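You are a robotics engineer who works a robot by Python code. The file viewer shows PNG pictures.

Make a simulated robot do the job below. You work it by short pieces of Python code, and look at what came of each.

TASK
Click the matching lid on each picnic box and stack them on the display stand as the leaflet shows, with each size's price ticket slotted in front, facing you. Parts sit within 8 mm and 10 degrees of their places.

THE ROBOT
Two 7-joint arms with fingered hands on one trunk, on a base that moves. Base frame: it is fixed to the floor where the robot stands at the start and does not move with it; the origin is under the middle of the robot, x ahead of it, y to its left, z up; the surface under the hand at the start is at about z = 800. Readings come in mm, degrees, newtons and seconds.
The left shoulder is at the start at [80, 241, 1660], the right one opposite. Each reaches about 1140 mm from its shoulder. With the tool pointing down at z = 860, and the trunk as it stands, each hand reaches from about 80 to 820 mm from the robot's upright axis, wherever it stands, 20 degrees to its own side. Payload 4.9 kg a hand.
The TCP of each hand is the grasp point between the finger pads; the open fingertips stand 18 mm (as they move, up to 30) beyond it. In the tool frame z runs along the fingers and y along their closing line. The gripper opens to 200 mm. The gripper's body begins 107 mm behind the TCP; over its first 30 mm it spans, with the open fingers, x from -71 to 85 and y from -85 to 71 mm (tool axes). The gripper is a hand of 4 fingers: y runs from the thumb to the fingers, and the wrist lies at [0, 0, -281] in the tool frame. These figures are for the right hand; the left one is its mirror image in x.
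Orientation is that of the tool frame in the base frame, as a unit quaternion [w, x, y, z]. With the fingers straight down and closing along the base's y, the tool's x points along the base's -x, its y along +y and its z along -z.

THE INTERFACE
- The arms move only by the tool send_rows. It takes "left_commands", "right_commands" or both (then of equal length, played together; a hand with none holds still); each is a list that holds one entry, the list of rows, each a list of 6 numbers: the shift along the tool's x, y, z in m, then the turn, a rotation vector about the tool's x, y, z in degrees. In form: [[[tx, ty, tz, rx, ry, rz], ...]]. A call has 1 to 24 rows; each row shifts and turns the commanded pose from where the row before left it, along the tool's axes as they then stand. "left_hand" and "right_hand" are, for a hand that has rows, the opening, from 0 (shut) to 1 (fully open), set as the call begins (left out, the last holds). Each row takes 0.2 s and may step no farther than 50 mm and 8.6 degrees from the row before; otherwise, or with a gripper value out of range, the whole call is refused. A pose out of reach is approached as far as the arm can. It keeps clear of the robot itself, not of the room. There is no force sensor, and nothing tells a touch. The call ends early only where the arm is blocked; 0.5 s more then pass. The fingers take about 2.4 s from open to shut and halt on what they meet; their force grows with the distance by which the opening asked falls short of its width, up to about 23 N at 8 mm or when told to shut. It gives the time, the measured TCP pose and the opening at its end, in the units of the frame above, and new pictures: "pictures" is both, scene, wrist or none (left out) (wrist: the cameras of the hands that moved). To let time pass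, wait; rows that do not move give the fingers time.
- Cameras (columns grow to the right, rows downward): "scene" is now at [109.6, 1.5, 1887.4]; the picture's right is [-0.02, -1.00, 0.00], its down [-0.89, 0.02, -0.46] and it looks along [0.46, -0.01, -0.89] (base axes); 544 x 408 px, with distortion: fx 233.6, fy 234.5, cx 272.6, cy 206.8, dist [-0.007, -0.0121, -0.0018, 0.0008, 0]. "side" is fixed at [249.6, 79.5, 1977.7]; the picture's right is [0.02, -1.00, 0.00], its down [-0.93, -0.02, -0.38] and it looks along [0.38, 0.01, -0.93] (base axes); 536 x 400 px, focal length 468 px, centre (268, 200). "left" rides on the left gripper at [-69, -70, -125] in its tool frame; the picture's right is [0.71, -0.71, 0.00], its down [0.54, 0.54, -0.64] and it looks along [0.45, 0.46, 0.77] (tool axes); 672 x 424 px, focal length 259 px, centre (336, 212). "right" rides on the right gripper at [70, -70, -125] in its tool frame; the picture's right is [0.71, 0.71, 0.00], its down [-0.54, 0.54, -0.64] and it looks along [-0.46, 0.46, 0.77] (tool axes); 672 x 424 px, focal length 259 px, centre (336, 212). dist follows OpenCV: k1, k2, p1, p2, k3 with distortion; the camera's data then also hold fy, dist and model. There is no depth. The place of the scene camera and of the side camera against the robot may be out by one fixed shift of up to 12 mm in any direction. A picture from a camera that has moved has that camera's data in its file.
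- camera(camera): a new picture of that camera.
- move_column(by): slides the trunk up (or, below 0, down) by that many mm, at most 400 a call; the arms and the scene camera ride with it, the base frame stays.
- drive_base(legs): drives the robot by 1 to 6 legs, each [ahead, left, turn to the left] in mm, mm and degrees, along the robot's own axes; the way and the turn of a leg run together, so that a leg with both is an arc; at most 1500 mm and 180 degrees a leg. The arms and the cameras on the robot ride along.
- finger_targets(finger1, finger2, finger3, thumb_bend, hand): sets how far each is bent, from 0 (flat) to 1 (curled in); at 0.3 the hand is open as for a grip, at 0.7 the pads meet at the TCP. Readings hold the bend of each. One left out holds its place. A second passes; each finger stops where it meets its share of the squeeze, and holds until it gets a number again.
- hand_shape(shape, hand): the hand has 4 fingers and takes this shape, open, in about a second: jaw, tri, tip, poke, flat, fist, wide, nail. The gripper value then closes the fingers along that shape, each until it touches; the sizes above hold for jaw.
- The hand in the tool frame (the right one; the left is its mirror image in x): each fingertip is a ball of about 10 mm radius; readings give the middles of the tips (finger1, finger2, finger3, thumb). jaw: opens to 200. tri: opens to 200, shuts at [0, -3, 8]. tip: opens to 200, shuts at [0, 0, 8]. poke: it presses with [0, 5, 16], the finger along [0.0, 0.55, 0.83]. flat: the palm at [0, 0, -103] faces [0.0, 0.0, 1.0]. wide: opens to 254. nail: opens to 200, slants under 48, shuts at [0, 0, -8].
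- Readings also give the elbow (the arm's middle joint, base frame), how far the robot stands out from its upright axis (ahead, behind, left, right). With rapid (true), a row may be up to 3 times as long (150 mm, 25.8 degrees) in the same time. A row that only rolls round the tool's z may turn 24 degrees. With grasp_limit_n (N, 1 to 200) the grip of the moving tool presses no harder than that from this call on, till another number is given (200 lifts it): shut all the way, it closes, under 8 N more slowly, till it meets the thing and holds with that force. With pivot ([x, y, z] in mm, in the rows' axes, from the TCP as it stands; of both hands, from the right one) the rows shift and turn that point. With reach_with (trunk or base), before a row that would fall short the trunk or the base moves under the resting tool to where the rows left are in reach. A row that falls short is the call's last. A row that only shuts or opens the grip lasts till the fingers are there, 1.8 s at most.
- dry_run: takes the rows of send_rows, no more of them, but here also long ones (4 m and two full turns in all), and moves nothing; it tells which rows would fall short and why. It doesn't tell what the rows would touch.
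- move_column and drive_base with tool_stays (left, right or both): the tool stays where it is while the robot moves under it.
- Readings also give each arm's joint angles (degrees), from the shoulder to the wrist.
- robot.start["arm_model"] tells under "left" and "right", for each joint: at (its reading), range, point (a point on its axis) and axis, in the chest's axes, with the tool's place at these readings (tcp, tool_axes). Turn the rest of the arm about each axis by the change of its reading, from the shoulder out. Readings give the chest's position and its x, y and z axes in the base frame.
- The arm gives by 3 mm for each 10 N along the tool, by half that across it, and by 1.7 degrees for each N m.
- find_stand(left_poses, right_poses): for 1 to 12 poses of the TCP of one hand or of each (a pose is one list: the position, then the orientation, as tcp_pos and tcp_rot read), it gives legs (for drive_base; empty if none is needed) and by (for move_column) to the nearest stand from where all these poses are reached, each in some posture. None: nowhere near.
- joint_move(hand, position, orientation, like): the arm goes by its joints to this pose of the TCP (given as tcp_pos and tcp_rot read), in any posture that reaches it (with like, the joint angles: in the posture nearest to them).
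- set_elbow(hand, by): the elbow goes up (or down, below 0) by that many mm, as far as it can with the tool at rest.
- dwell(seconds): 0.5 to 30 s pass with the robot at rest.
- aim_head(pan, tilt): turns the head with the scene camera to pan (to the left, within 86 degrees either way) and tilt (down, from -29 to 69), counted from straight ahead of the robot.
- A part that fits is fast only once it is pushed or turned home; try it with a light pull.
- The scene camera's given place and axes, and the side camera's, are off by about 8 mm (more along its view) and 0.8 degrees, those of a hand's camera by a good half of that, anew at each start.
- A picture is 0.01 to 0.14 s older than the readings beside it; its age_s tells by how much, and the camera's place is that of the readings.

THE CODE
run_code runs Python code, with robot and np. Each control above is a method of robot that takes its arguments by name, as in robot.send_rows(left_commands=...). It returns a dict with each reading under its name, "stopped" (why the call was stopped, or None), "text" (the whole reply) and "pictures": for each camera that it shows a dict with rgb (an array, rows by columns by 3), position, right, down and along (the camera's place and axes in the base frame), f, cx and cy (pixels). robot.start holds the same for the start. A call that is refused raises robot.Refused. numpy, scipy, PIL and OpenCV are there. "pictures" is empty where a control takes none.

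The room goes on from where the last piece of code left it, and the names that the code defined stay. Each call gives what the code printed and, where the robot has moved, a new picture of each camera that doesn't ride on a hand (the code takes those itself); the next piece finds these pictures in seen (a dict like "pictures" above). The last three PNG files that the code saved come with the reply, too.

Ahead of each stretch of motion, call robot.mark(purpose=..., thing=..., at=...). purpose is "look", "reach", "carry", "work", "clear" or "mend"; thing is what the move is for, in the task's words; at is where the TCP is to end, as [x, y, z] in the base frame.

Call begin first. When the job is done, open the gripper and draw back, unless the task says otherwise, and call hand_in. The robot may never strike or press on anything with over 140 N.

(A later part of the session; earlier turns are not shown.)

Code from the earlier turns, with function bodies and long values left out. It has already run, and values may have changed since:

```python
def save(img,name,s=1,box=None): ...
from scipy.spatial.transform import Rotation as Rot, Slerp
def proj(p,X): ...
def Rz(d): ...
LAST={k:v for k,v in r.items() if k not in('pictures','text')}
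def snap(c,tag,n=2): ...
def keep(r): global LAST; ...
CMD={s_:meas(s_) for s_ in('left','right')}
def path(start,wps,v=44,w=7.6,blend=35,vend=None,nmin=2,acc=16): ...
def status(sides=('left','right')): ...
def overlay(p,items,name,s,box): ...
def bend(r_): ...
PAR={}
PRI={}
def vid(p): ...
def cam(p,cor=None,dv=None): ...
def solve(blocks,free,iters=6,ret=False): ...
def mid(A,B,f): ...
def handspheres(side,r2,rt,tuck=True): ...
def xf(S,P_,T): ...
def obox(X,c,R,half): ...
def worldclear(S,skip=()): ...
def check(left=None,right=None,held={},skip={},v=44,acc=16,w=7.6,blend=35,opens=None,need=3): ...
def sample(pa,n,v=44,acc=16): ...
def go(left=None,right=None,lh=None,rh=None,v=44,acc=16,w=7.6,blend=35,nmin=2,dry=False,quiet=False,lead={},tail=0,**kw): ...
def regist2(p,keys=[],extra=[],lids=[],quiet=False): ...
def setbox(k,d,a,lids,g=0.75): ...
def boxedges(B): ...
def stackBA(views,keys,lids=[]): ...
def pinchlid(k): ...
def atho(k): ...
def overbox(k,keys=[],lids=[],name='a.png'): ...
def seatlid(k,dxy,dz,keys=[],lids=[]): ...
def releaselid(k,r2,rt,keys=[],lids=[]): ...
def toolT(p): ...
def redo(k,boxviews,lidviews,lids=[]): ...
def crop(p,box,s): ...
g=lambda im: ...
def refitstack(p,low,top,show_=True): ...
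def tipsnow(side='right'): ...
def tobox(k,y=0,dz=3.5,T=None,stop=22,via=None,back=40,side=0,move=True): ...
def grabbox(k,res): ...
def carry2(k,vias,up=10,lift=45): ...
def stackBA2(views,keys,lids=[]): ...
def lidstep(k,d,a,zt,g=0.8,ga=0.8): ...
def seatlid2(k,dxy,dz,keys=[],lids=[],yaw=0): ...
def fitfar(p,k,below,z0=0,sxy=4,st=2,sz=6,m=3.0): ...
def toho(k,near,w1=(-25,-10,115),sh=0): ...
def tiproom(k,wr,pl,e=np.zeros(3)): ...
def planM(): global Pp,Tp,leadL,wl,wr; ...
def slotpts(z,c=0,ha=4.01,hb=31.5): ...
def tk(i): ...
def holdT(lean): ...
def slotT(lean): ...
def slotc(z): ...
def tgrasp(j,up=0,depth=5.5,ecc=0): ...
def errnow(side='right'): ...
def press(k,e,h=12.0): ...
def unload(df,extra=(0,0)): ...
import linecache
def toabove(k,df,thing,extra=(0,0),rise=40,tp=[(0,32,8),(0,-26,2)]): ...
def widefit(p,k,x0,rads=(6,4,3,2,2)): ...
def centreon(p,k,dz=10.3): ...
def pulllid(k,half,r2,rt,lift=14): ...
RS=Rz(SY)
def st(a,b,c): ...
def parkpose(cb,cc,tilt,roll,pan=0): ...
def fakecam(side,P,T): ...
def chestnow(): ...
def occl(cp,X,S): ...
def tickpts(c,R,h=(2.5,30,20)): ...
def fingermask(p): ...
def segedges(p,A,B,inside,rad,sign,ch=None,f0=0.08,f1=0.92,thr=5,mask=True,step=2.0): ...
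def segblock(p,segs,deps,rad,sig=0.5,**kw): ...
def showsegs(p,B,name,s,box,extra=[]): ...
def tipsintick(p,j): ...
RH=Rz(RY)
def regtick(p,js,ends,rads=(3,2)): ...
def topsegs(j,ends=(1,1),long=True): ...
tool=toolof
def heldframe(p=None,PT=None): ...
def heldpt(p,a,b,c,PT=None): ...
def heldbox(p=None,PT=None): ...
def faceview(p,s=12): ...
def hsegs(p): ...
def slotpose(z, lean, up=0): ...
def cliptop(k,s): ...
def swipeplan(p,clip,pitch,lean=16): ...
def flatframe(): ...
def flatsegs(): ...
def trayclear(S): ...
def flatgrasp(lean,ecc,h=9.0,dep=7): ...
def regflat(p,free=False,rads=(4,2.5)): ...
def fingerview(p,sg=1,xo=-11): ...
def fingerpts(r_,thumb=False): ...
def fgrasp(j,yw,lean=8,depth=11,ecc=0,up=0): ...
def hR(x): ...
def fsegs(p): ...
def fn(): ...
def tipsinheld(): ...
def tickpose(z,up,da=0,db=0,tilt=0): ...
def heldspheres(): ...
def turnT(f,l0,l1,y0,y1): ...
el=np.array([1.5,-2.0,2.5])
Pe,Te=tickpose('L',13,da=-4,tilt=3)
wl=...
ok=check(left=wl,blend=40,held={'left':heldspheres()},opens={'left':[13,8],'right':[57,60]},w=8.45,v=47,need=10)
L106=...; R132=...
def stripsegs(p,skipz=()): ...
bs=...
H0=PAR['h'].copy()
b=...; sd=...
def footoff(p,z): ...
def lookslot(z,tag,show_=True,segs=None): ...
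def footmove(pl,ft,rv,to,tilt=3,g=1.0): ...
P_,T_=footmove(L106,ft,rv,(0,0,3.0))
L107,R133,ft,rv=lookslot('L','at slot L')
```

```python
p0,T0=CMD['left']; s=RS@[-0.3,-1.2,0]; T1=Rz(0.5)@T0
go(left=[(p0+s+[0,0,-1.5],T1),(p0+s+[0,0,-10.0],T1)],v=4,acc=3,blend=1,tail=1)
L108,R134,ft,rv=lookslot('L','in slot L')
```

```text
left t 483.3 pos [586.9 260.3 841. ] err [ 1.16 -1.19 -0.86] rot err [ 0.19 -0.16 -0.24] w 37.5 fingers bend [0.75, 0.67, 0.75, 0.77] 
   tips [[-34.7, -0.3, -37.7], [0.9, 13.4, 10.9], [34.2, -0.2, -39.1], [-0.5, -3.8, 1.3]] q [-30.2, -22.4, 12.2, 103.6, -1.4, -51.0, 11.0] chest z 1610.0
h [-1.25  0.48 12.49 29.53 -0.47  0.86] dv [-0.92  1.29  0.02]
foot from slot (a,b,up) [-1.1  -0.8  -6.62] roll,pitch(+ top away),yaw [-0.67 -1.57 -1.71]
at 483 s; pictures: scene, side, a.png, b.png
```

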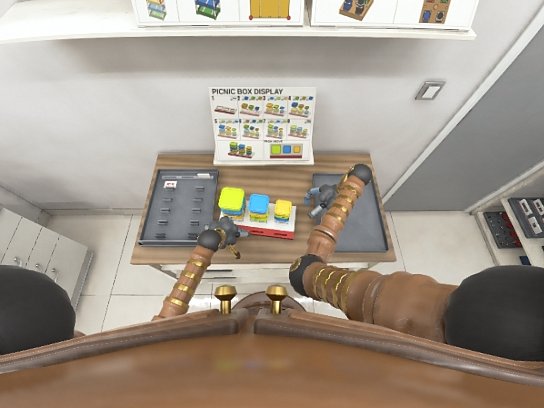

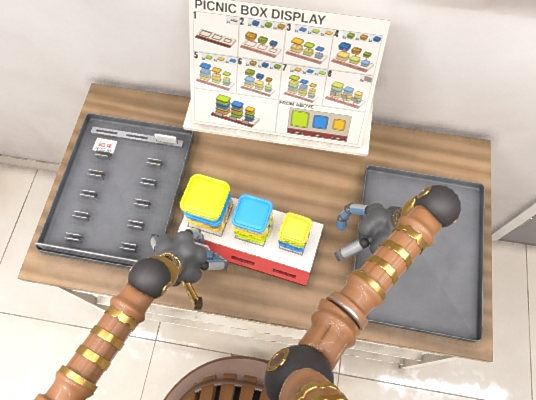

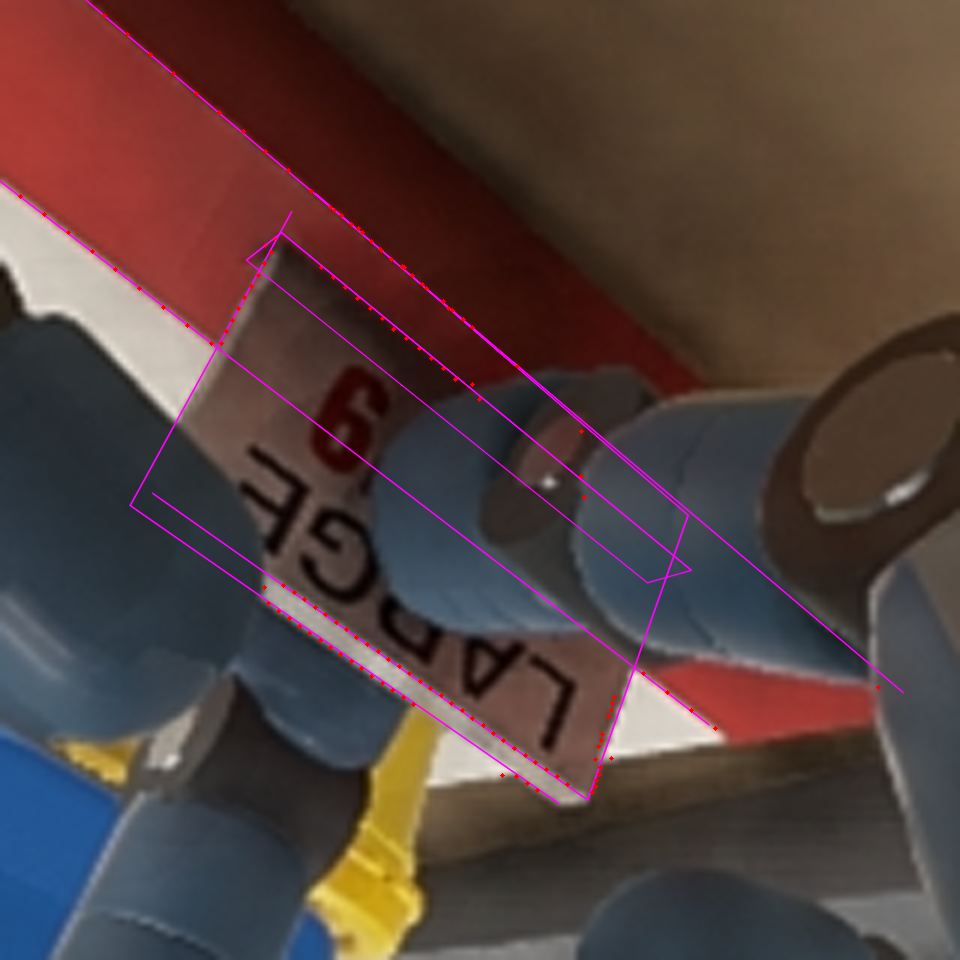

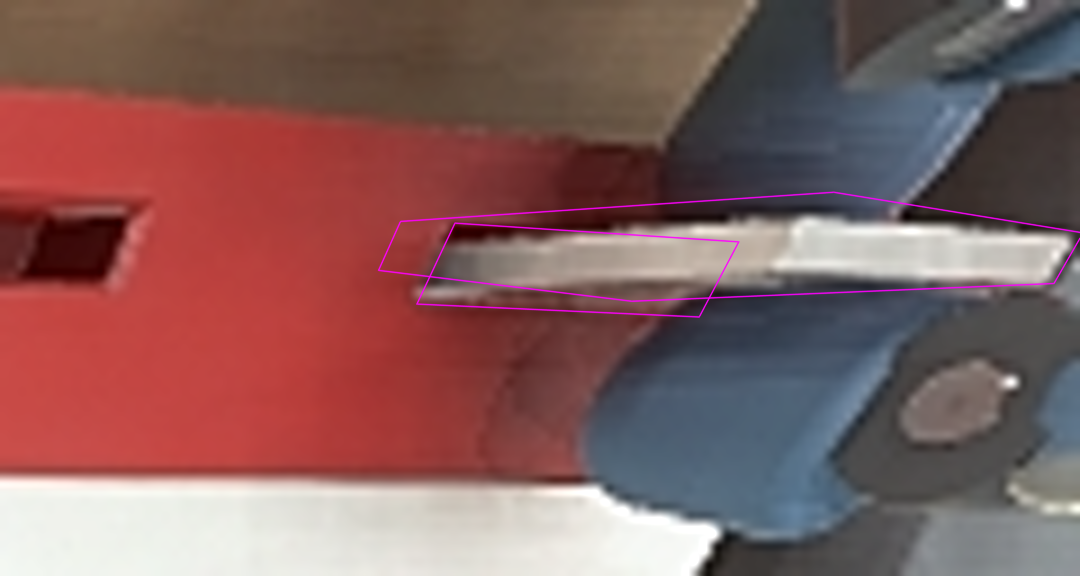

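```python
def fsegs_in(p): return fsegs(p)[1:]
PAR['h']=np.array([-0.8,1.53,13.34,27.5,-2.15,0.17])
p0,T0=CMD['left']
robot.mark(purpose='work',thing='large price ticket (push home)',at=(p0+[0,0,-5.5]).round().tolist())
go(left=[(p0+[0,0,-5.5],T0)],v=3,acc=3,tail=1)
L109,R135,ft,rv=lookslot('L','home L',segs=fsegs_in)
```

```text
left t 484.0 pos [587.2 262.  836.7] err [1.46 0.51 0.34] rot err [ 0.14 -0.33 -0.17] w 37.8 fingers bend [0.75, 0.67, 0.75, 0.78] 
   tips [[-34.7, -0.3, -37.7], [0.9, 13.4, 10.9], [34.2, -0.2, -39.1], [-0.7, -3.4, 1.2]] q [-30.2, -22.3, 12.1, 102.9, -1.6, -50.3, 11.1] chest z 1610.1
h [-0.54  3.02 14.32 27.25  0.36  1.33] dv [-0.3   1.19 -0.15]
foot from slot (a,b,up) [  2.08  -1.18 -10.84] roll,pitch(+ top away),yaw [-1.13 -3.84 -2.57]
at 484 s; pictures: scene, side, a.png, b.png
```

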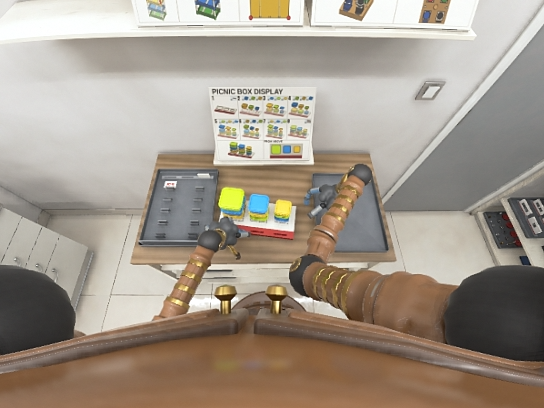

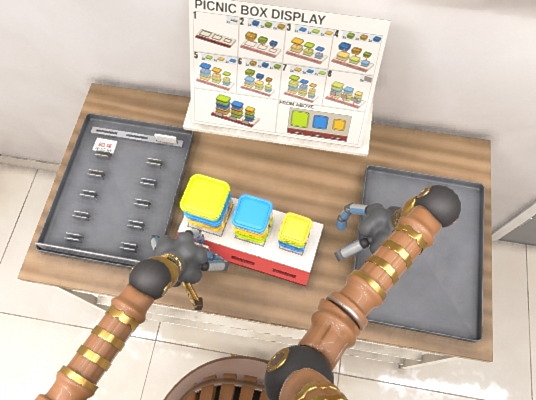

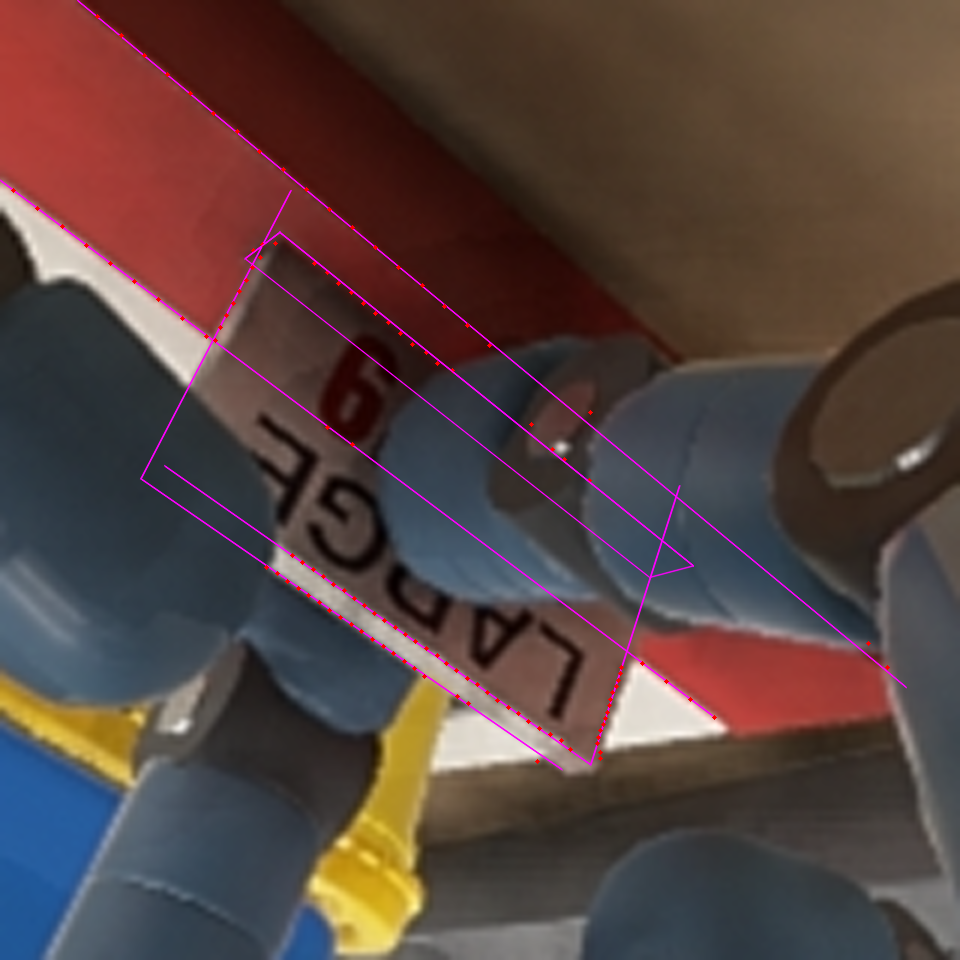

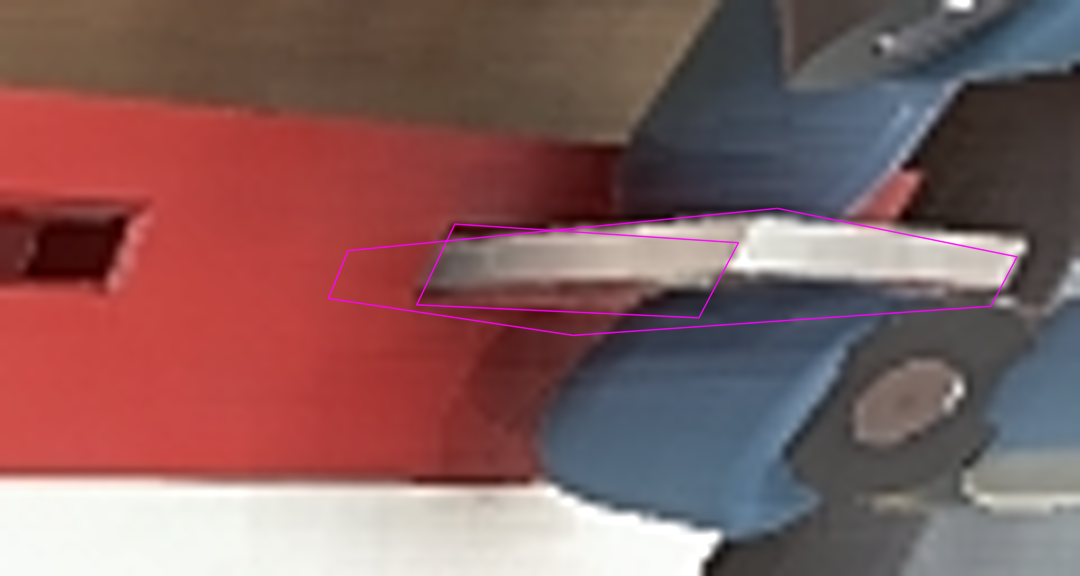

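```python
p0,T0=CMD['left']
robot.mark(purpose='clear',thing='large price ticket',at=(p0+[0,0,30]).round().tolist())
keep(robot.finger_targets(finger2=bend(17),thumb_bend=bend(20),hand='left')); status(['left'])
L110=snap('left','L free',2); R136=snap('right','L free',2)
save(L110['rgb'],'a.png',5,(250,80,450,260)); save(R136['rgb'],'b.png',8,(540,0,672,110))
O,T=tool(L110); print([(RS.T@(O+T@np.array(LAST['left_fingertips'][i])-slotc('L'))).round(1) for i in(1,3)])
```

```text
left t 485.4 pos [584.6 261.4 834.8] err [-1.14 -0.09 -1.56] rot err [-0.01 -0.3  -0.21] w 47.7 fingers bend [0.75, 0.67, 0.75, 0.65] 
   tips [[-34.7, -0.3, -37.7], [0.0, 17.7, 9.3], [34.2, -0.2, -39.1], [0.6, -23.2, 8.0]] q [-30.2, -22.4, 12.1, 102.8, -1.5, -50.2, 11.1] chest z 1610.0
[array([12.2, -0.8, 19.3]), array([-23.5,   1.2,  -0.7])]
at 485 s; pictures: scene, side, a.png, b.png
```

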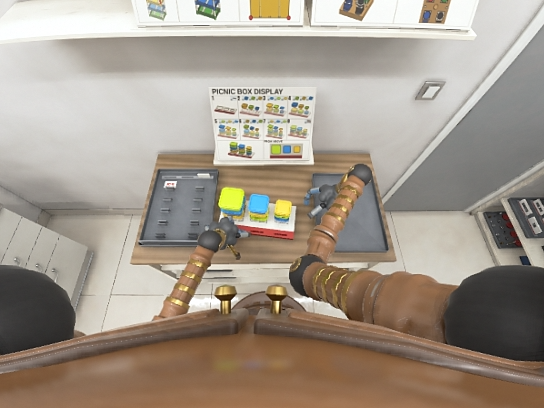

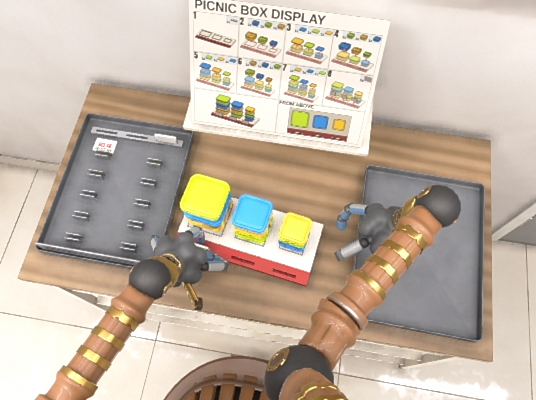

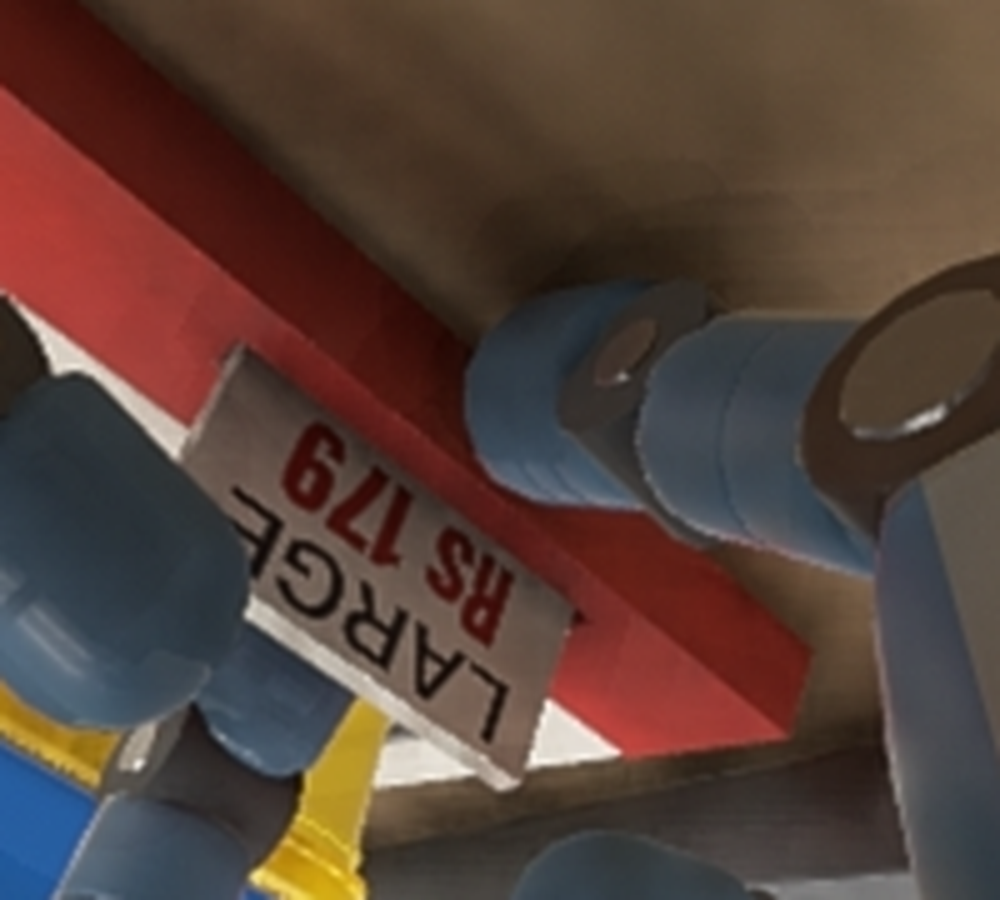

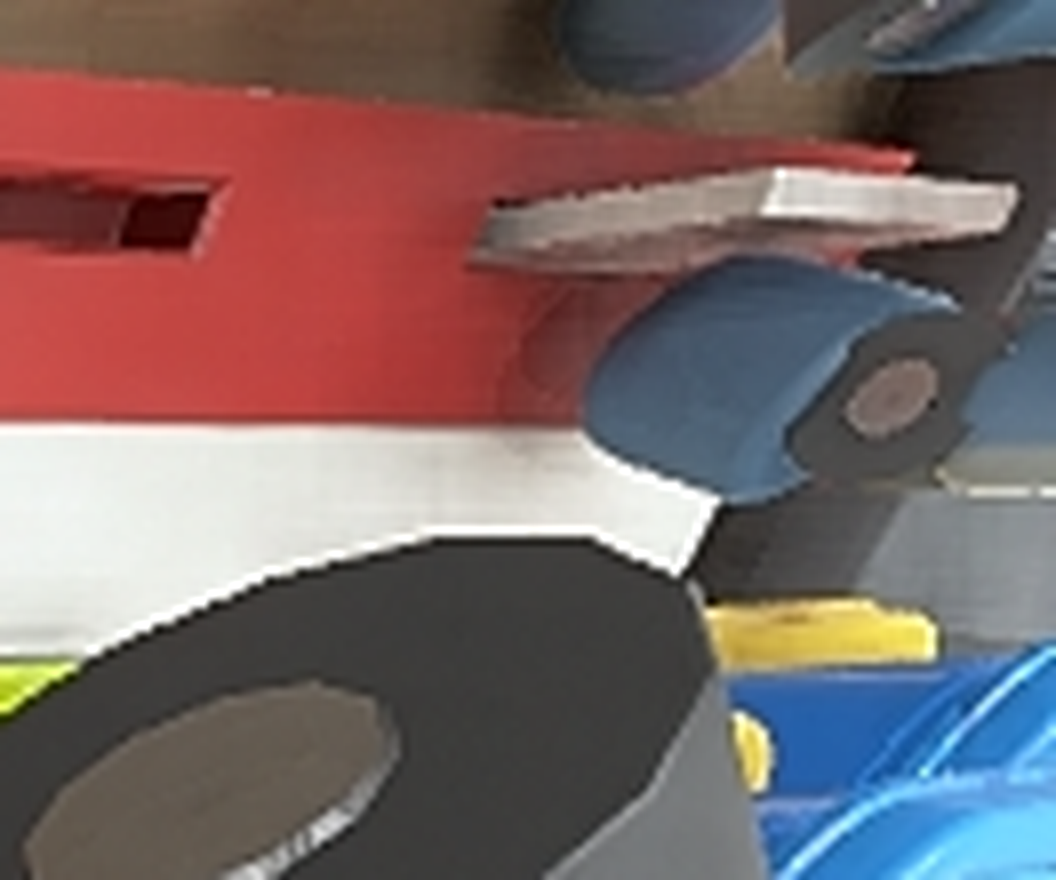

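```python
def sframe(z):
    x=PAR['s'+z]; R=RS@Rot.from_rotvec(np.radians(x[3:])).as_matrix()@np.diag([-1.,-1,1]); return slotc(z)+RS@x[:3],R   # foot centre, axes
def spt(z,a,b,c):
    o,R=sframe(z); t,w,h=PAR['tdim']; return o+R@[a*t,b*w,(1-c)*2*h]
def sbox(z): return np.array([spt(z,a,b,c) for a in(-1,1) for b in(-1,1) for c in(0,1)])
def ssegsL(z):
    f=lambda a,b,c:spt(z,a,b,c)
    return [(f(-1,1,0),f(-1,1,1),f(1,0,.5),1,dict(f0=.42,f1=.68,step=1,ch=(0,.5,.5))),
            (f(-1,1,0),f(-1,-1,0),f(1,0,.5),1,dict(f0=.3,f1=.62,mask=False,ch=(1,0,-.3))),
            (f(1,1,0),f(1,-1,0),f(-1,0,0),1,dict(f0=.3,f1=.95,mask=False)),
            (f(1,-1,0),f(1,-1,1),f(1,0,.5),1,dict(f0=.4,f1=.7,ch=(0,.5,.5),step=1)),
            (f(1,-1,0),f(1,-1,1),f(1,0,.5),-1,dict(f0=.12,f1=.33,step=1))]
def ssegsR(z):
    f=lambda a,b,c:spt(z,a,b,c); kw=dict(ch=(0,.6,.4),step=1,mask=False)
    return [(f(1,1,0),f(1,1,1),f(-1,1,.5),1,dict(kw,f0=.05,f1=.65)),(f(1,1,0),f(1,-1,0),f(-1,0,0),1,kw),(f(-1,1,0),f(-1,-1,0),f(1,0,0),1,kw),(f(1,-1,0),f(-1,-1,0),f(0,0,0),1,dict(kw,f0=.3,f1=.7,step=.5)),(f(1,1,0),f(-1,1,0),f(0,0,0),1,dict(kw,f0=.3,f1=.7,step=.5))]
def fitslot(z,pl,pr,x0=(0.5,0,-9.5,0,-7,0),reg=True):
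    PAR['s'+z]=np.array(x0,float); PRI['s'+z]=(np.array([0,0,-9,0,0,0.]),np.array([.6,.6,3,1,8,.8]))
    if pl is not None and reg:
        PRI[vid(pl)]=(np.zeros(6),np.array([1.2,1.2,1.2,.15,.15,.15]))
        for rad in(3,2): bs=segblock(pl,lambda:stripsegs(pl,skipz=(z,)),[],rad); solve([bs],[vid(pl)],5)
    if pr is not None and reg: regist2(pr,[],quiet=True)
    for rad in(2.5,1.5,1.2):
        B=[segblock(pl,lambda:ssegsL(z),['s'+z],rad) if pl else None,segblock(pr,lambda:ssegsR(z),['s'+z],min(rad,1.5)) if pr else None]; B=[b for b in B if b]; sd=solve(B,['s'+z],6)
    print(z,'foot (a,b,up), roll,pitch,yaw',PAR['s'+z],'+-',sd['s'+z],[(np.bincount(b[0].idx).tolist(),np.median(np.abs(b[0]())).round(2)) for b in B]); return B
B=fitslot('L',L110,R136)
showsegs(L110,B,'a.png',8,(275,135,385,250),[('line',slotpts('L'))]); showsegs(R136,B,'b.png',14,(590,10,672,50))
```

```text
Traceback (most recent call last):
  File "code284", line 21, in fitslot
    if pr is not None and reg: regist2(pr,[],quiet=True)
                               ~~~~~~~^^^^^^^^^^^^^^^^^^
  File "code96", line 3, in regist2
    B=[b for b in[standblock(p,rad),ribblock(p,rad=rad-0.5)]+onblocks([(p,k) for k in keys],rad-0.5)+[silblock(p,lambda k=k:onlid(k),['ol_'+k],k[0],rad-0.5) for k in lids] if b]+extra
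                                    ~~~~~~~~^^^^^^^^^^^^^^^
  File "code29", line 5, in ribblock
    F=framepts(z)
  File "code28", line 12, in framepts
    return np.array([spt(PAR['stand'],z+'q'+c) for c in('BL','BR','FR','FL')])
                     ~~~^^^^^^^^^^^^^^^^^^^^^^
TypeError: spt() missing 2 required positional arguments: 'b' and 'c'
at 485 s; pictures: none, as the robot has not moved
```

```python
import ast
def olddef(name,before=284):
    src=None
    for k in sorted([k for k in linecache.cache if k.startswith('code') and k[4:].isdigit() and int(k[4:])<before],key=lambda s:int(s[4:])):
        s=''.join(linecache.cache[k][2])
        try: tr=ast.parse(s)
        except Exception: continue
        for n in tr.body:
            if isinstance(n,ast.FunctionDef) and n.name==name: src=(k,ast.get_source_segment(s,n))
    return src
for nm in('spt','sframe','sbox','st','hR','heldpt','heldframe','segblock','segedges','fsegs','chestnow','occl'):
    o=olddef(nm,225); print(nm,o and o[0])
exec(olddef('spt')[1])
def tpt(z,a,b,c):
    o,R=sframe(z); t,w,h=PAR['tdim']; return o+R@[a*t,b*w,(1-c)*2*h]
def sbox(z): return np.array([tpt(z,a,b,c) for a in(-1,1) for b in(-1,1) for c in(0,1)])
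for nm in('ssegsL','ssegsR'): exec(olddef(nm,285)[1].replace('spt(','tpt('))
B=fitslot('L',L110,R136)
showsegs(L110,B,'a.png',8,(275,135,385,250),[('line',slotpts('L'))]); showsegs(R136,B,'b.png',14,(590,10,672,50))
```

```text
spt code16
sframe None
sbox None
st None
hR None
heldpt None
heldframe None
segblock None
segedges None
fsegs None
chestnow None
occl None
L foot (a,b,up), roll,pitch,yaw [  0.5   -1.58 -10.69   0.25  -5.87   0.21] +- [0.3  0.13 0.09 0.26 0.49 0.22] [([11, 14, 29, 14, 10], np.float64(0.26)), ([28, 25, 22, 4, 5], np.float64(0.14))]
at 485 s; pictures: a.png, b.png
```

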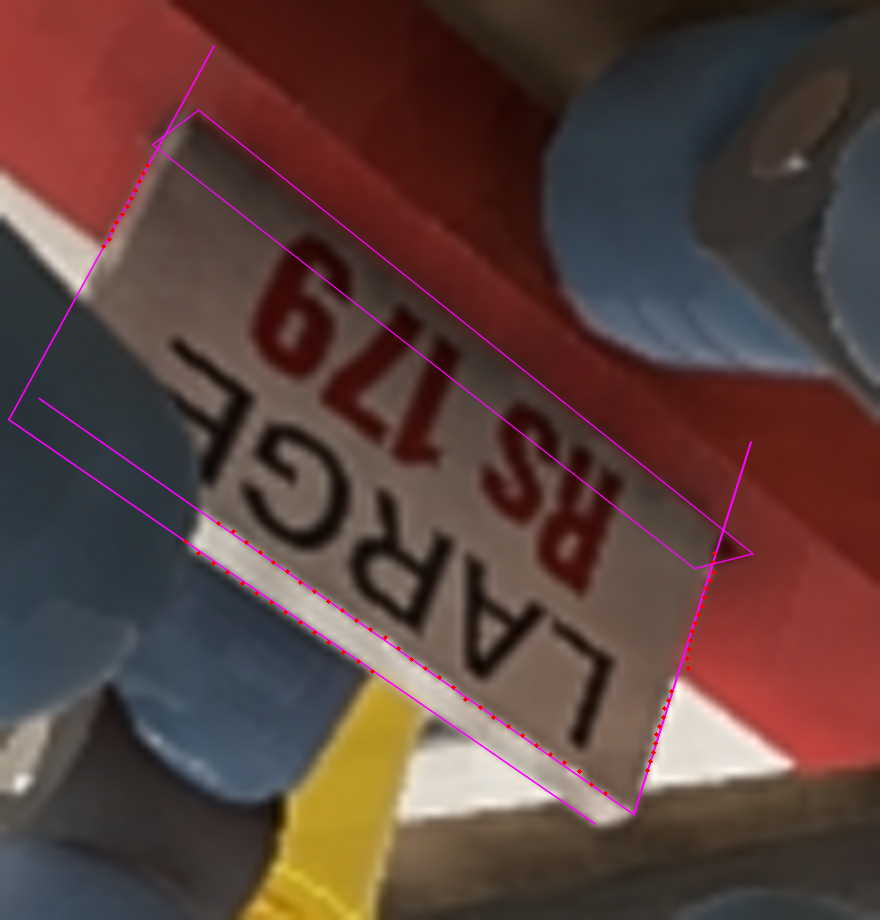

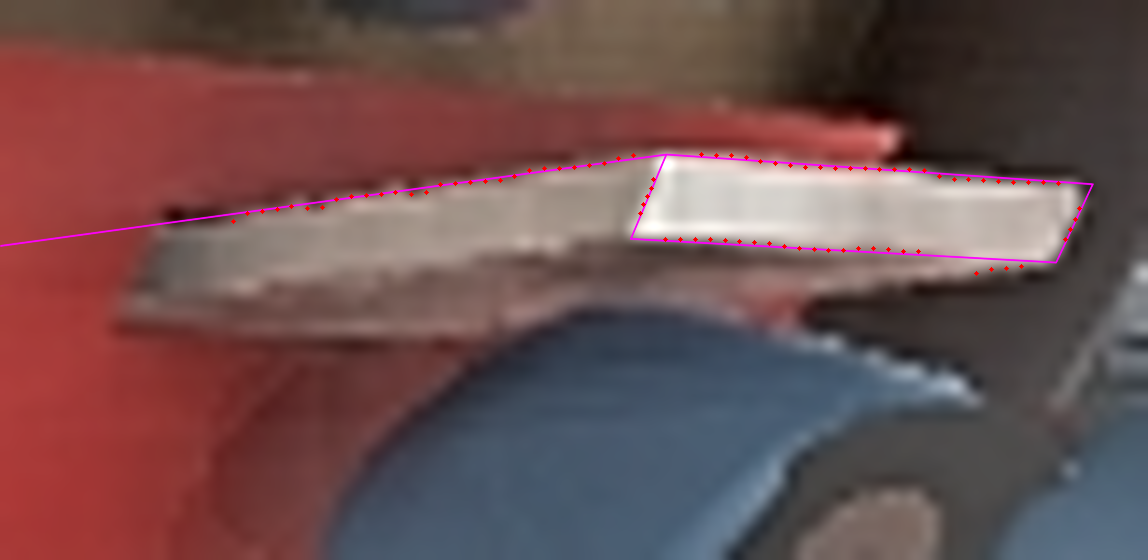

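```python
SLOTTED=['L']
_wc2=worldclear
def worldclear(S,skip=()):
    out=[_wc2(S,skip)]
    for z in SLOTTED:
        if 't'+z not in skip: out.append((round(float((obox(S[:,:3],slotc(z)+[0,0,10],RS,np.array([6,31,20]))-S[:,3]).min()),1),'t'+z))
    return min(out)
p0,T0=CMD['left']; el3=np.array([1.0,-3.8,3.0])
Pg,Tg=fgrasp(3,180,8,ecc=7,up=30); Tg=Rz(0.4)@Tg
ld=[(p0+[0,0,6],T0),(p0+[0,0,18],T0),(p0+RS@[-1,0,32],T0)]
wl=[(p0+RS@[-22,8,52],turnT(0.96,8,31,180,0)),(np.array([548,365,925]),turnT(0.78,8,30,180,0)),(np.array([680,445,922]),turnT(0.48,8,30,180,0)),(np.array([850,425,905]),turnT(0.13,8,30,180,0)),(Pg-el3,Tg)]
sv=CMD['left']; CMD['left']=ld[-1]
print(check(left=wl,blend=30,opens={'left':[18,23],'right':[57,60]},w=8.45,v=47)); 
for i,(P_,T_) in enumerate(sample(path(CMD['left'],wl,47,8.45,30),24,47,16)):
    if i<3 or i>17: print(i,P_.round(),worldclear(xf(handspheres('left',18,23),P_,T_),skip=('k3',)))
CMD['left']=sv
go(left=wl+[(Pg-el3-[0,0,31],Tg)],blend=30,w=8.45,v=47,lead={'left':ld},dry=True)
```

```text
25 rows {'left': (8.3, 'k3', 25), 'hands': (249.8, '((72), (57))', 0.5)}
True
0 [579. 266. 875.] (15.4, 'stackL')
1 [569. 276. 886.] (27.8, 'stackL')
2 [562. 297. 897.] (42.9, 'stackL')
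18 [825. 428. 908.] (81.8, 'leaflet')
19 [847. 424. 904.] (79.0, 'leaflet')
20 [867. 412. 893.] (43.8, 'leaflet')
21 [886. 397. 880.] (18.2, 'leaflet')
22 [899. 387. 870.] (14.3, 'leaflet')
23 [906. 382. 866.] (12.4, 'leaflet')
29 rows: in reach
at 485 s; pictures: scene, side
```

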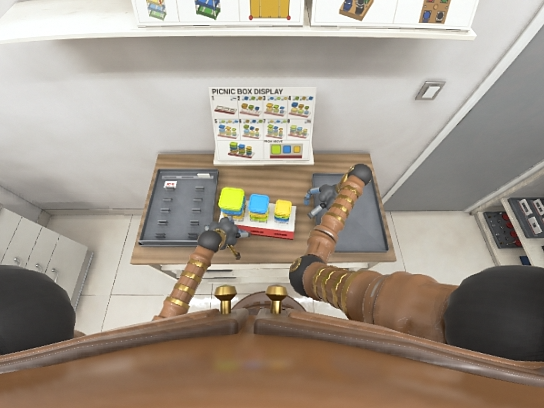

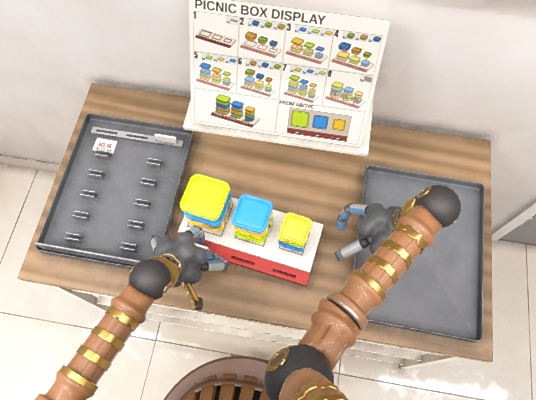

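```python
go(left=[(p0+RS@[0,0,30],T0),(p0+RS@[-20,6,50],turnT(0.97,8,31,180,0))],lead={'left':ld[:2]},v=20,acc=10,blend=8,quiet=True)
L111=snap('left','L clear',2); R137=snap('right','L clear',2); B=fitslot('L',None,R137,x0=PAR['sL']); 
Pg,Tg=fgrasp(3,180,8,ecc=12,up=30); Tg=Rz(0.4)@Tg
wl=[(np.array([548,365,925]),turnT(0.76,8,30,180,0)),(np.array([680,445,922]),turnT(0.47,8,30,180,0)),(np.array([850,432,902]),turnT(0.13,8,30,180,0)),(Pg-el3,Tg)]
ok=check(left=wl,blend=30,opens={'left':[18,23],'right':[57,60]},w=8.5,v=48,need=6)
if ok and abs(PAR['sL'][4])<9:
    robot.mark(purpose='reach',thing='small price ticket',at=fgrasp(3,180,8,ecc=12)[0].round().tolist())
    go(left=wl,blend=30,w=8.5,v=48)
    L112=snap('left','over k3',2); PRI[vid(L112)]=(np.zeros(6),np.array([1.5,1.5,1,.1,.1,.1]))
    B=regtick(L112,[3],[(1,1)],rads=(4,2)); tipsintick(L112,3); showsegs(L112,B,'a.png',4,(200,40,520,300))
save(L111['rgb'],'b.png',2)
```

```text
L foot (a,b,up), roll,pitch,yaw [  0.14  -0.05 -11.47   0.25  -5.4    0.18] +- [0.44 0.6  0.45 0.52 0.68 0.36] [([28, 25, 18, 4, 5], np.float64(0.12))]
24 rows {'left': (8.3, 'k3', 24), 'hands': (254.1, '((72), (57))', 0.5)}
left t 493.1 pos [906.7 382.  867.6] err [-0.18 -4.7   1.96] rot err [ 0.25 -0.08 -0.17] w 43.7 fingers bend [0.75, 0.67, 0.75, 0.67] 
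   tips [[-34.7, -0.3, -37.7], [-0.7, 16.7, 8.4], [34.2, -0.2, -39.1], [-0.1, -16.9, 6.2]] q [-2.1, 33.6, 22.7, 48.5, -10.5, -72.1, 164.7] chest z 1610.6
dv [-1.23  0.37 -0.36  0.02  0.01 -0.02] [(50, 0.28)]
tips in ticket top [array([-18.13,  10.56,  14.62]), array([14.82, 10.06, 21.56])] tool-cmd [-1.15 -5.6   2.37]
at 493 s; pictures: scene, side, a.png, b.png
```

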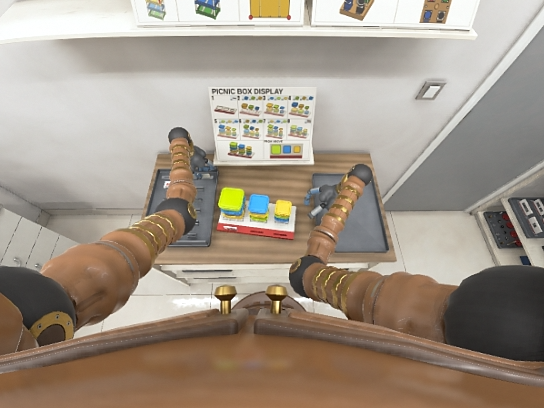

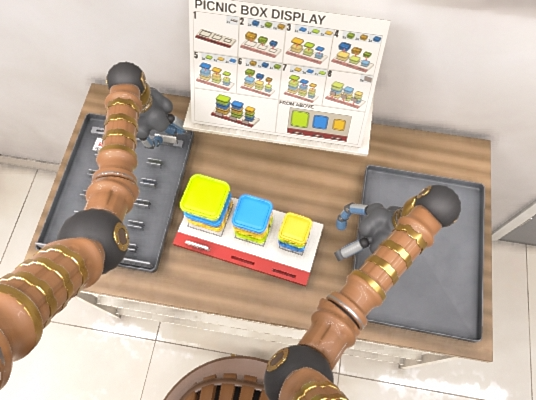

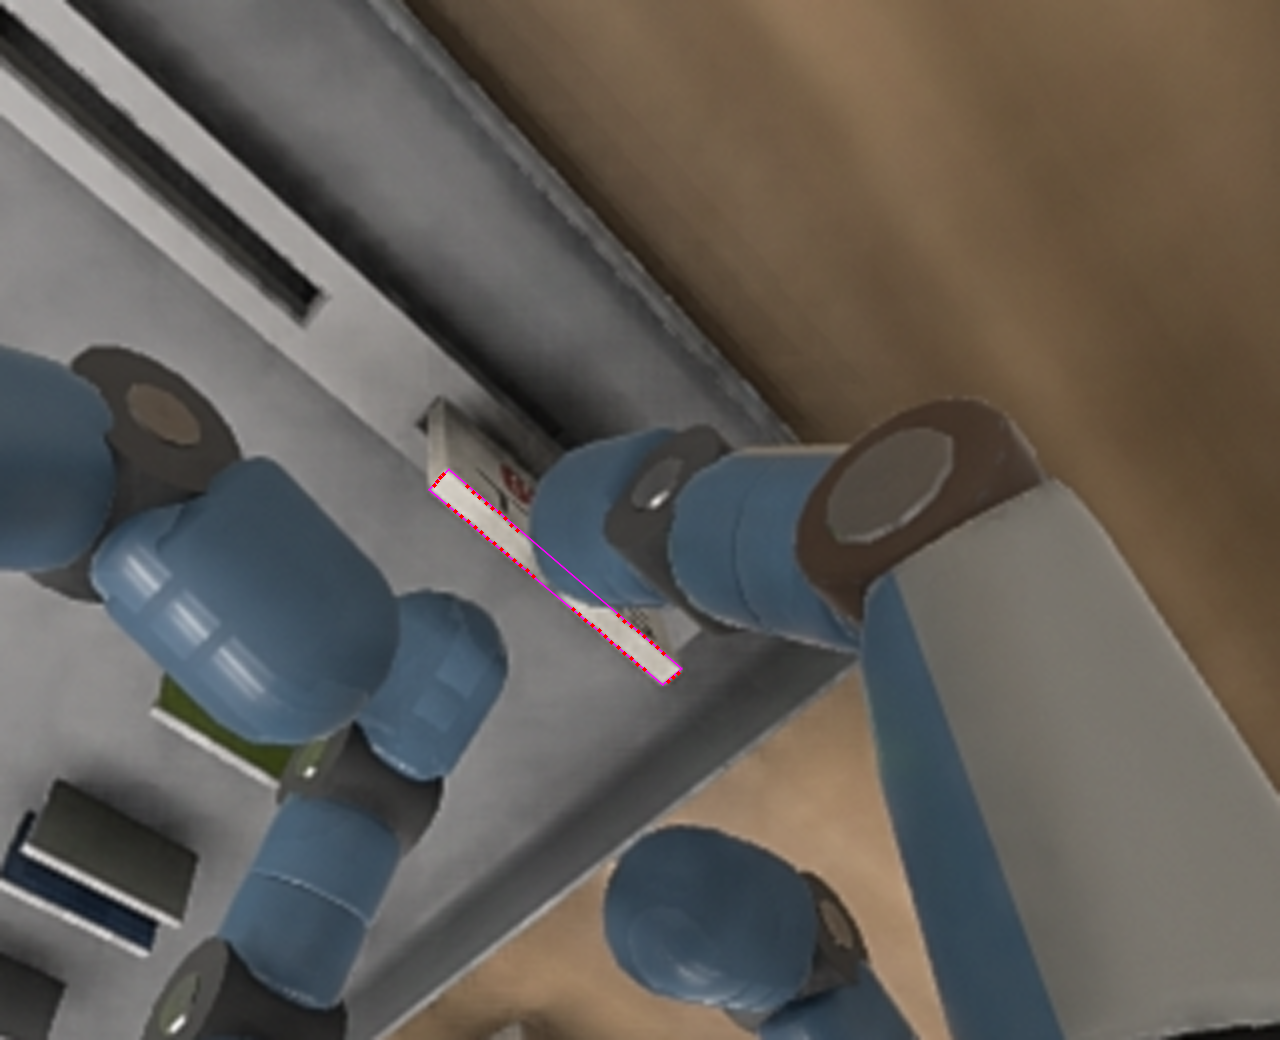

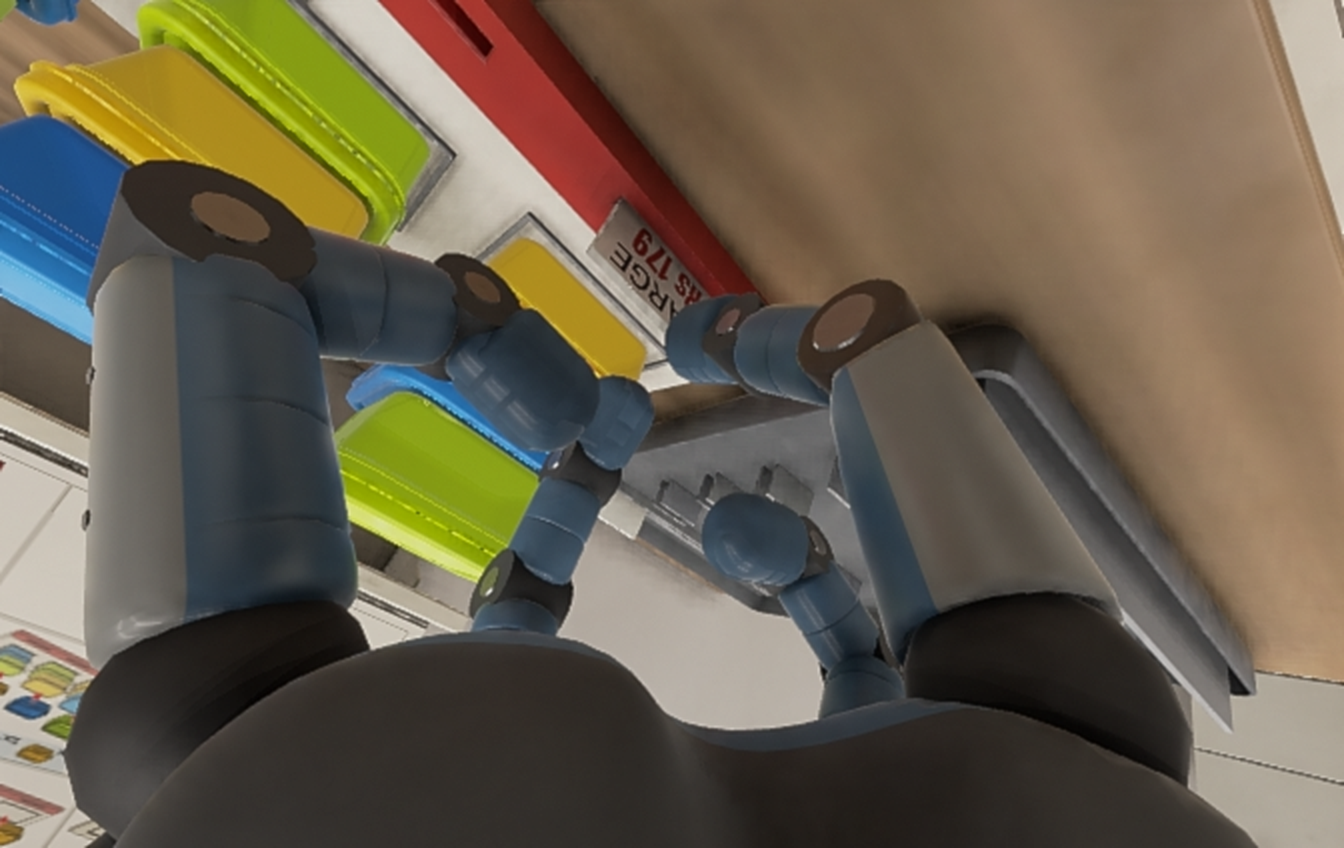

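```python
O,T=tool(L112); Pg,Tg=fgrasp(3,180,8,ecc=11); Pg=Pg-0.7*Tg[:,1]; p0,T0=CMD['left']; s=Pg-O; print(s)
go(left=[(p0+s*[1,1,0.2],T0),(p0+s+[0,0,-0.8],T0)],v=12,acc=7,blend=3,tail=1)
L113=snap('left','round k3',2); PRI[vid(L113)]=(np.zeros(6),np.array([1.2,1.2,1,.1,.1,.1])); B=regtick(L113,[3],[(1,1)],rads=(4,2)); tipsintick(L113,3)
showsegs(L113,B,'a.png',4,(200,40,520,300))
O,T=tool(L113); mid_=np.mean([RH.T@(O+T@np.array(LAST['left_fingertips'][i])-PAR['tk3'][:3]) for i in(1,3)],0); print(mid_)
if abs(mid_[0])<2.5 and -14<mid_[2]<-9:
    keep(robot.finger_targets(finger2=bend(8),thumb_bend=bend(11.5),hand='left')); status(['left'])
    f2,th=np.array(LAST['left_fingertips'][1]),np.array(LAST['left_fingertips'][3]); print(np.linalg.norm(f2-th))
    if 18<np.linalg.norm(f2-th)<26:
        p0,T0=CMD['left']
        robot.mark(purpose='carry',thing='small price ticket',at=slotc('S').round().tolist())
        go(left=[(p0+[0,0,20],T0),(p0+RH@[-8,16,38],T0)],v=13,acc=5,blend=6,tail=1)
        L114=snap('left','k3 lifted',2); save(L114['rgb'],'b.png',6,(240,90,440,260))
```

```text
[  2.66   0.7  -29.27]
left t 494.3 pos [911.5 383.2 837. ] err [ 1.95 -4.2   1.43] rot err [ 0.25 -0.08 -0.17] w 43.7 fingers bend [0.75, 0.67, 0.75, 0.67] 
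   tips [[-34.7, -0.3, -37.7], [-0.7, 16.7, 8.4], [34.2, -0.2, -39.1], [-0.1, -16.9, 6.2]] q [0.1, 36.5, 22.5, 38.8, -11.7, -65.5, 164.9] chest z 1610.6
dv [ 0.15 -0.03  0.65 -0.03  0.01 -0.04] [(59, 0.26)]
tips in ticket top [array([-13.52,  13.44, -13.24]), array([19.44, 12.93, -6.34])] tool-cmd [ 1.23 -4.21  4.56]
[ 2.96 13.19 -9.79]
at 494 s; pictures: scene, side, a.png
```

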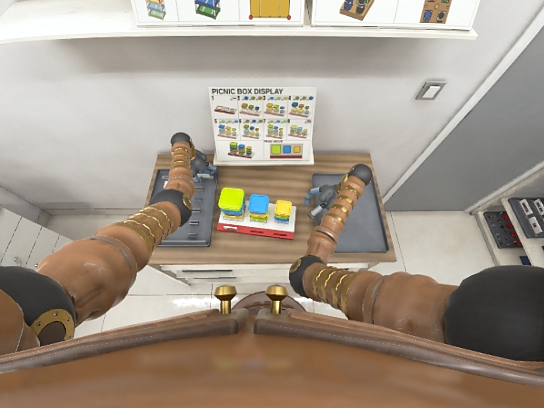

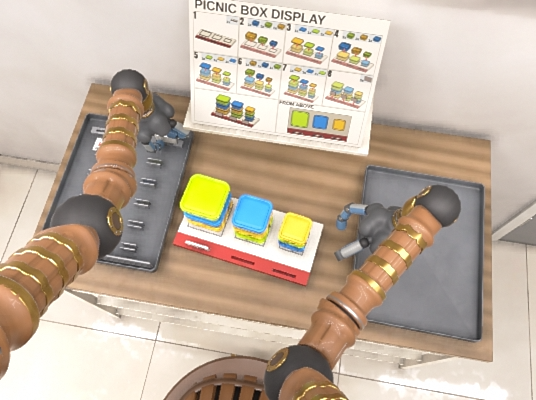

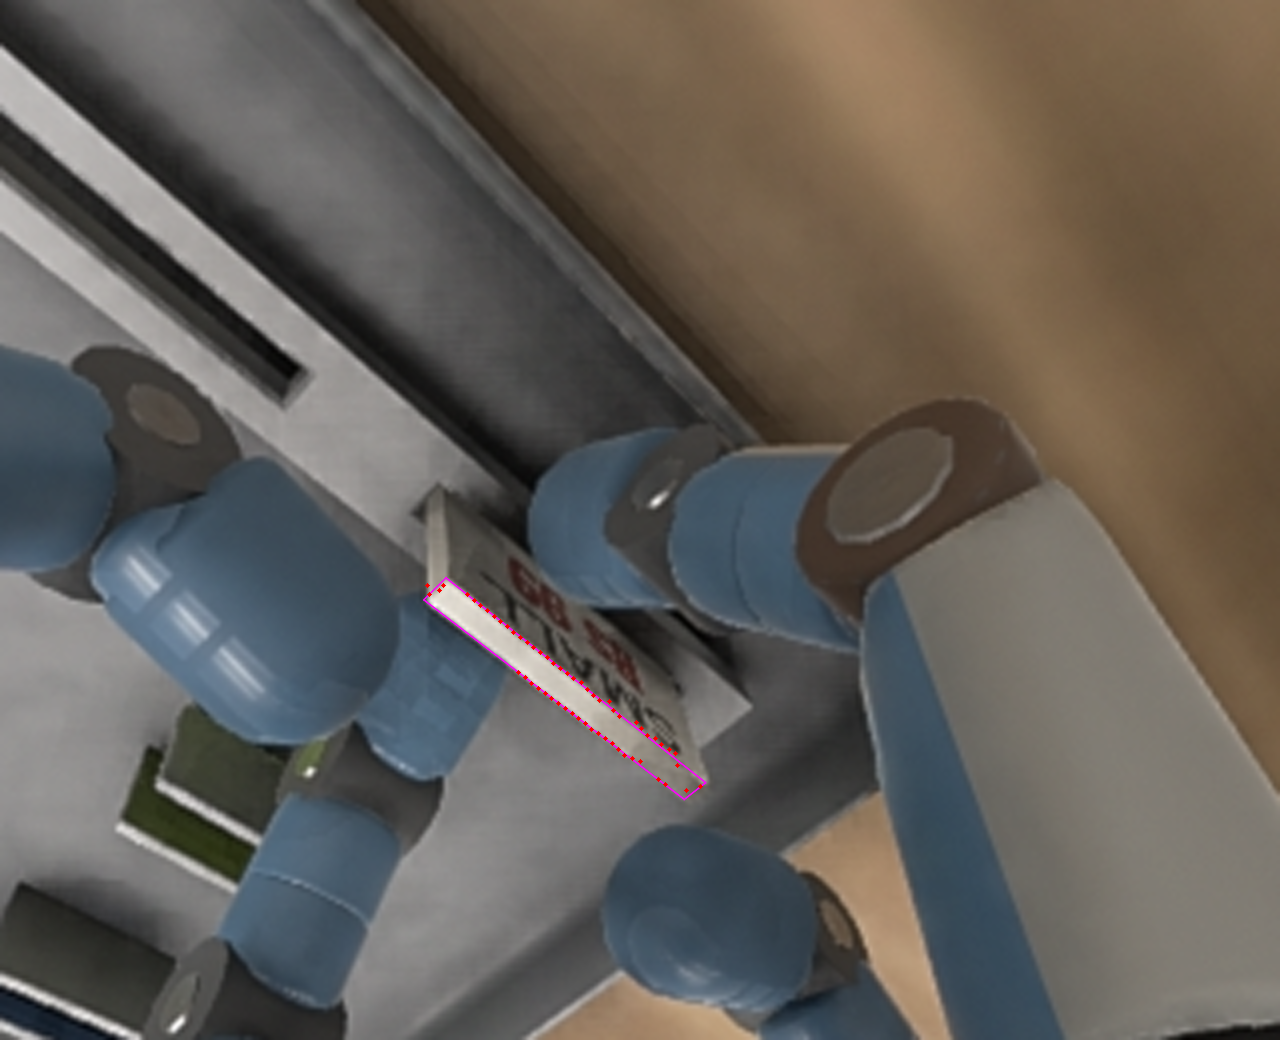

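```python
p0,T0=CMD['left']
go(left=[(p0+RH@[-2.2,0,-1.8],T0)],nmin=1,quiet=True)
keep(robot.finger_targets(finger2=bend(8),thumb_bend=bend(11.5),hand='left')); status(['left'])
f2,th=np.array(LAST['left_fingertips'][1]),np.array(LAST['left_fingertips'][3]); print(np.linalg.norm(f2-th))
p=snap('left','pinched k3',1); save(p['rgb'],'a.png',6,(240,90,440,260))
if 18<np.linalg.norm(f2-th)<26:
    p0,T0=CMD['left']
    robot.mark(purpose='carry',thing='small price ticket',at=slotc('S').round().tolist())
    go(left=[(p0+[0,0,22],T0),(p0+RH@[-8,16,40],T0)],v=13,acc=5,blend=6,tail=1)
    L114=snap('left','k3 lifted',2); save(L114['rgb'],'b.png',6,(240,90,440,260))
```

```text
left t 496.1 pos [907.9 383.6 835.2] err [ 0.52 -4.17  1.43] rot err [ 0.25 -0.08 -0.17] w 40.9 fingers bend [0.75, 0.69, 0.75, 0.69] 
   tips [[-34.7, -0.3, -37.7], [0.0, 11.6, 9.0], [34.2, -0.2, -39.1], [-0.1, -8.2, 4.7]] q [0.1, 36.4, 22.6, 38.8, -11.7, -65.5, 164.9] chest z 1610.6
20.261786693181822
left t 497.6 pos [900.8 400.  875.9] err [-1.37 -4.88  2.13] rot err [ 0.07 -0.22 -0.18] w 40.0 fingers bend [0.75, 0.69, 0.75, 0.75] 
   tips [[-34.7, -0.3, -37.7], [0.2, 12.0, 9.2], [34.2, -0.2, -39.1], [-0.2, -7.5, 3.8]] q [-1.3, 32.6, 23.3, 51.5, -10.1, -74.0, 162.8] chest z 1610.6
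at 498 s; pictures: scene, side, a.png, b.png
```

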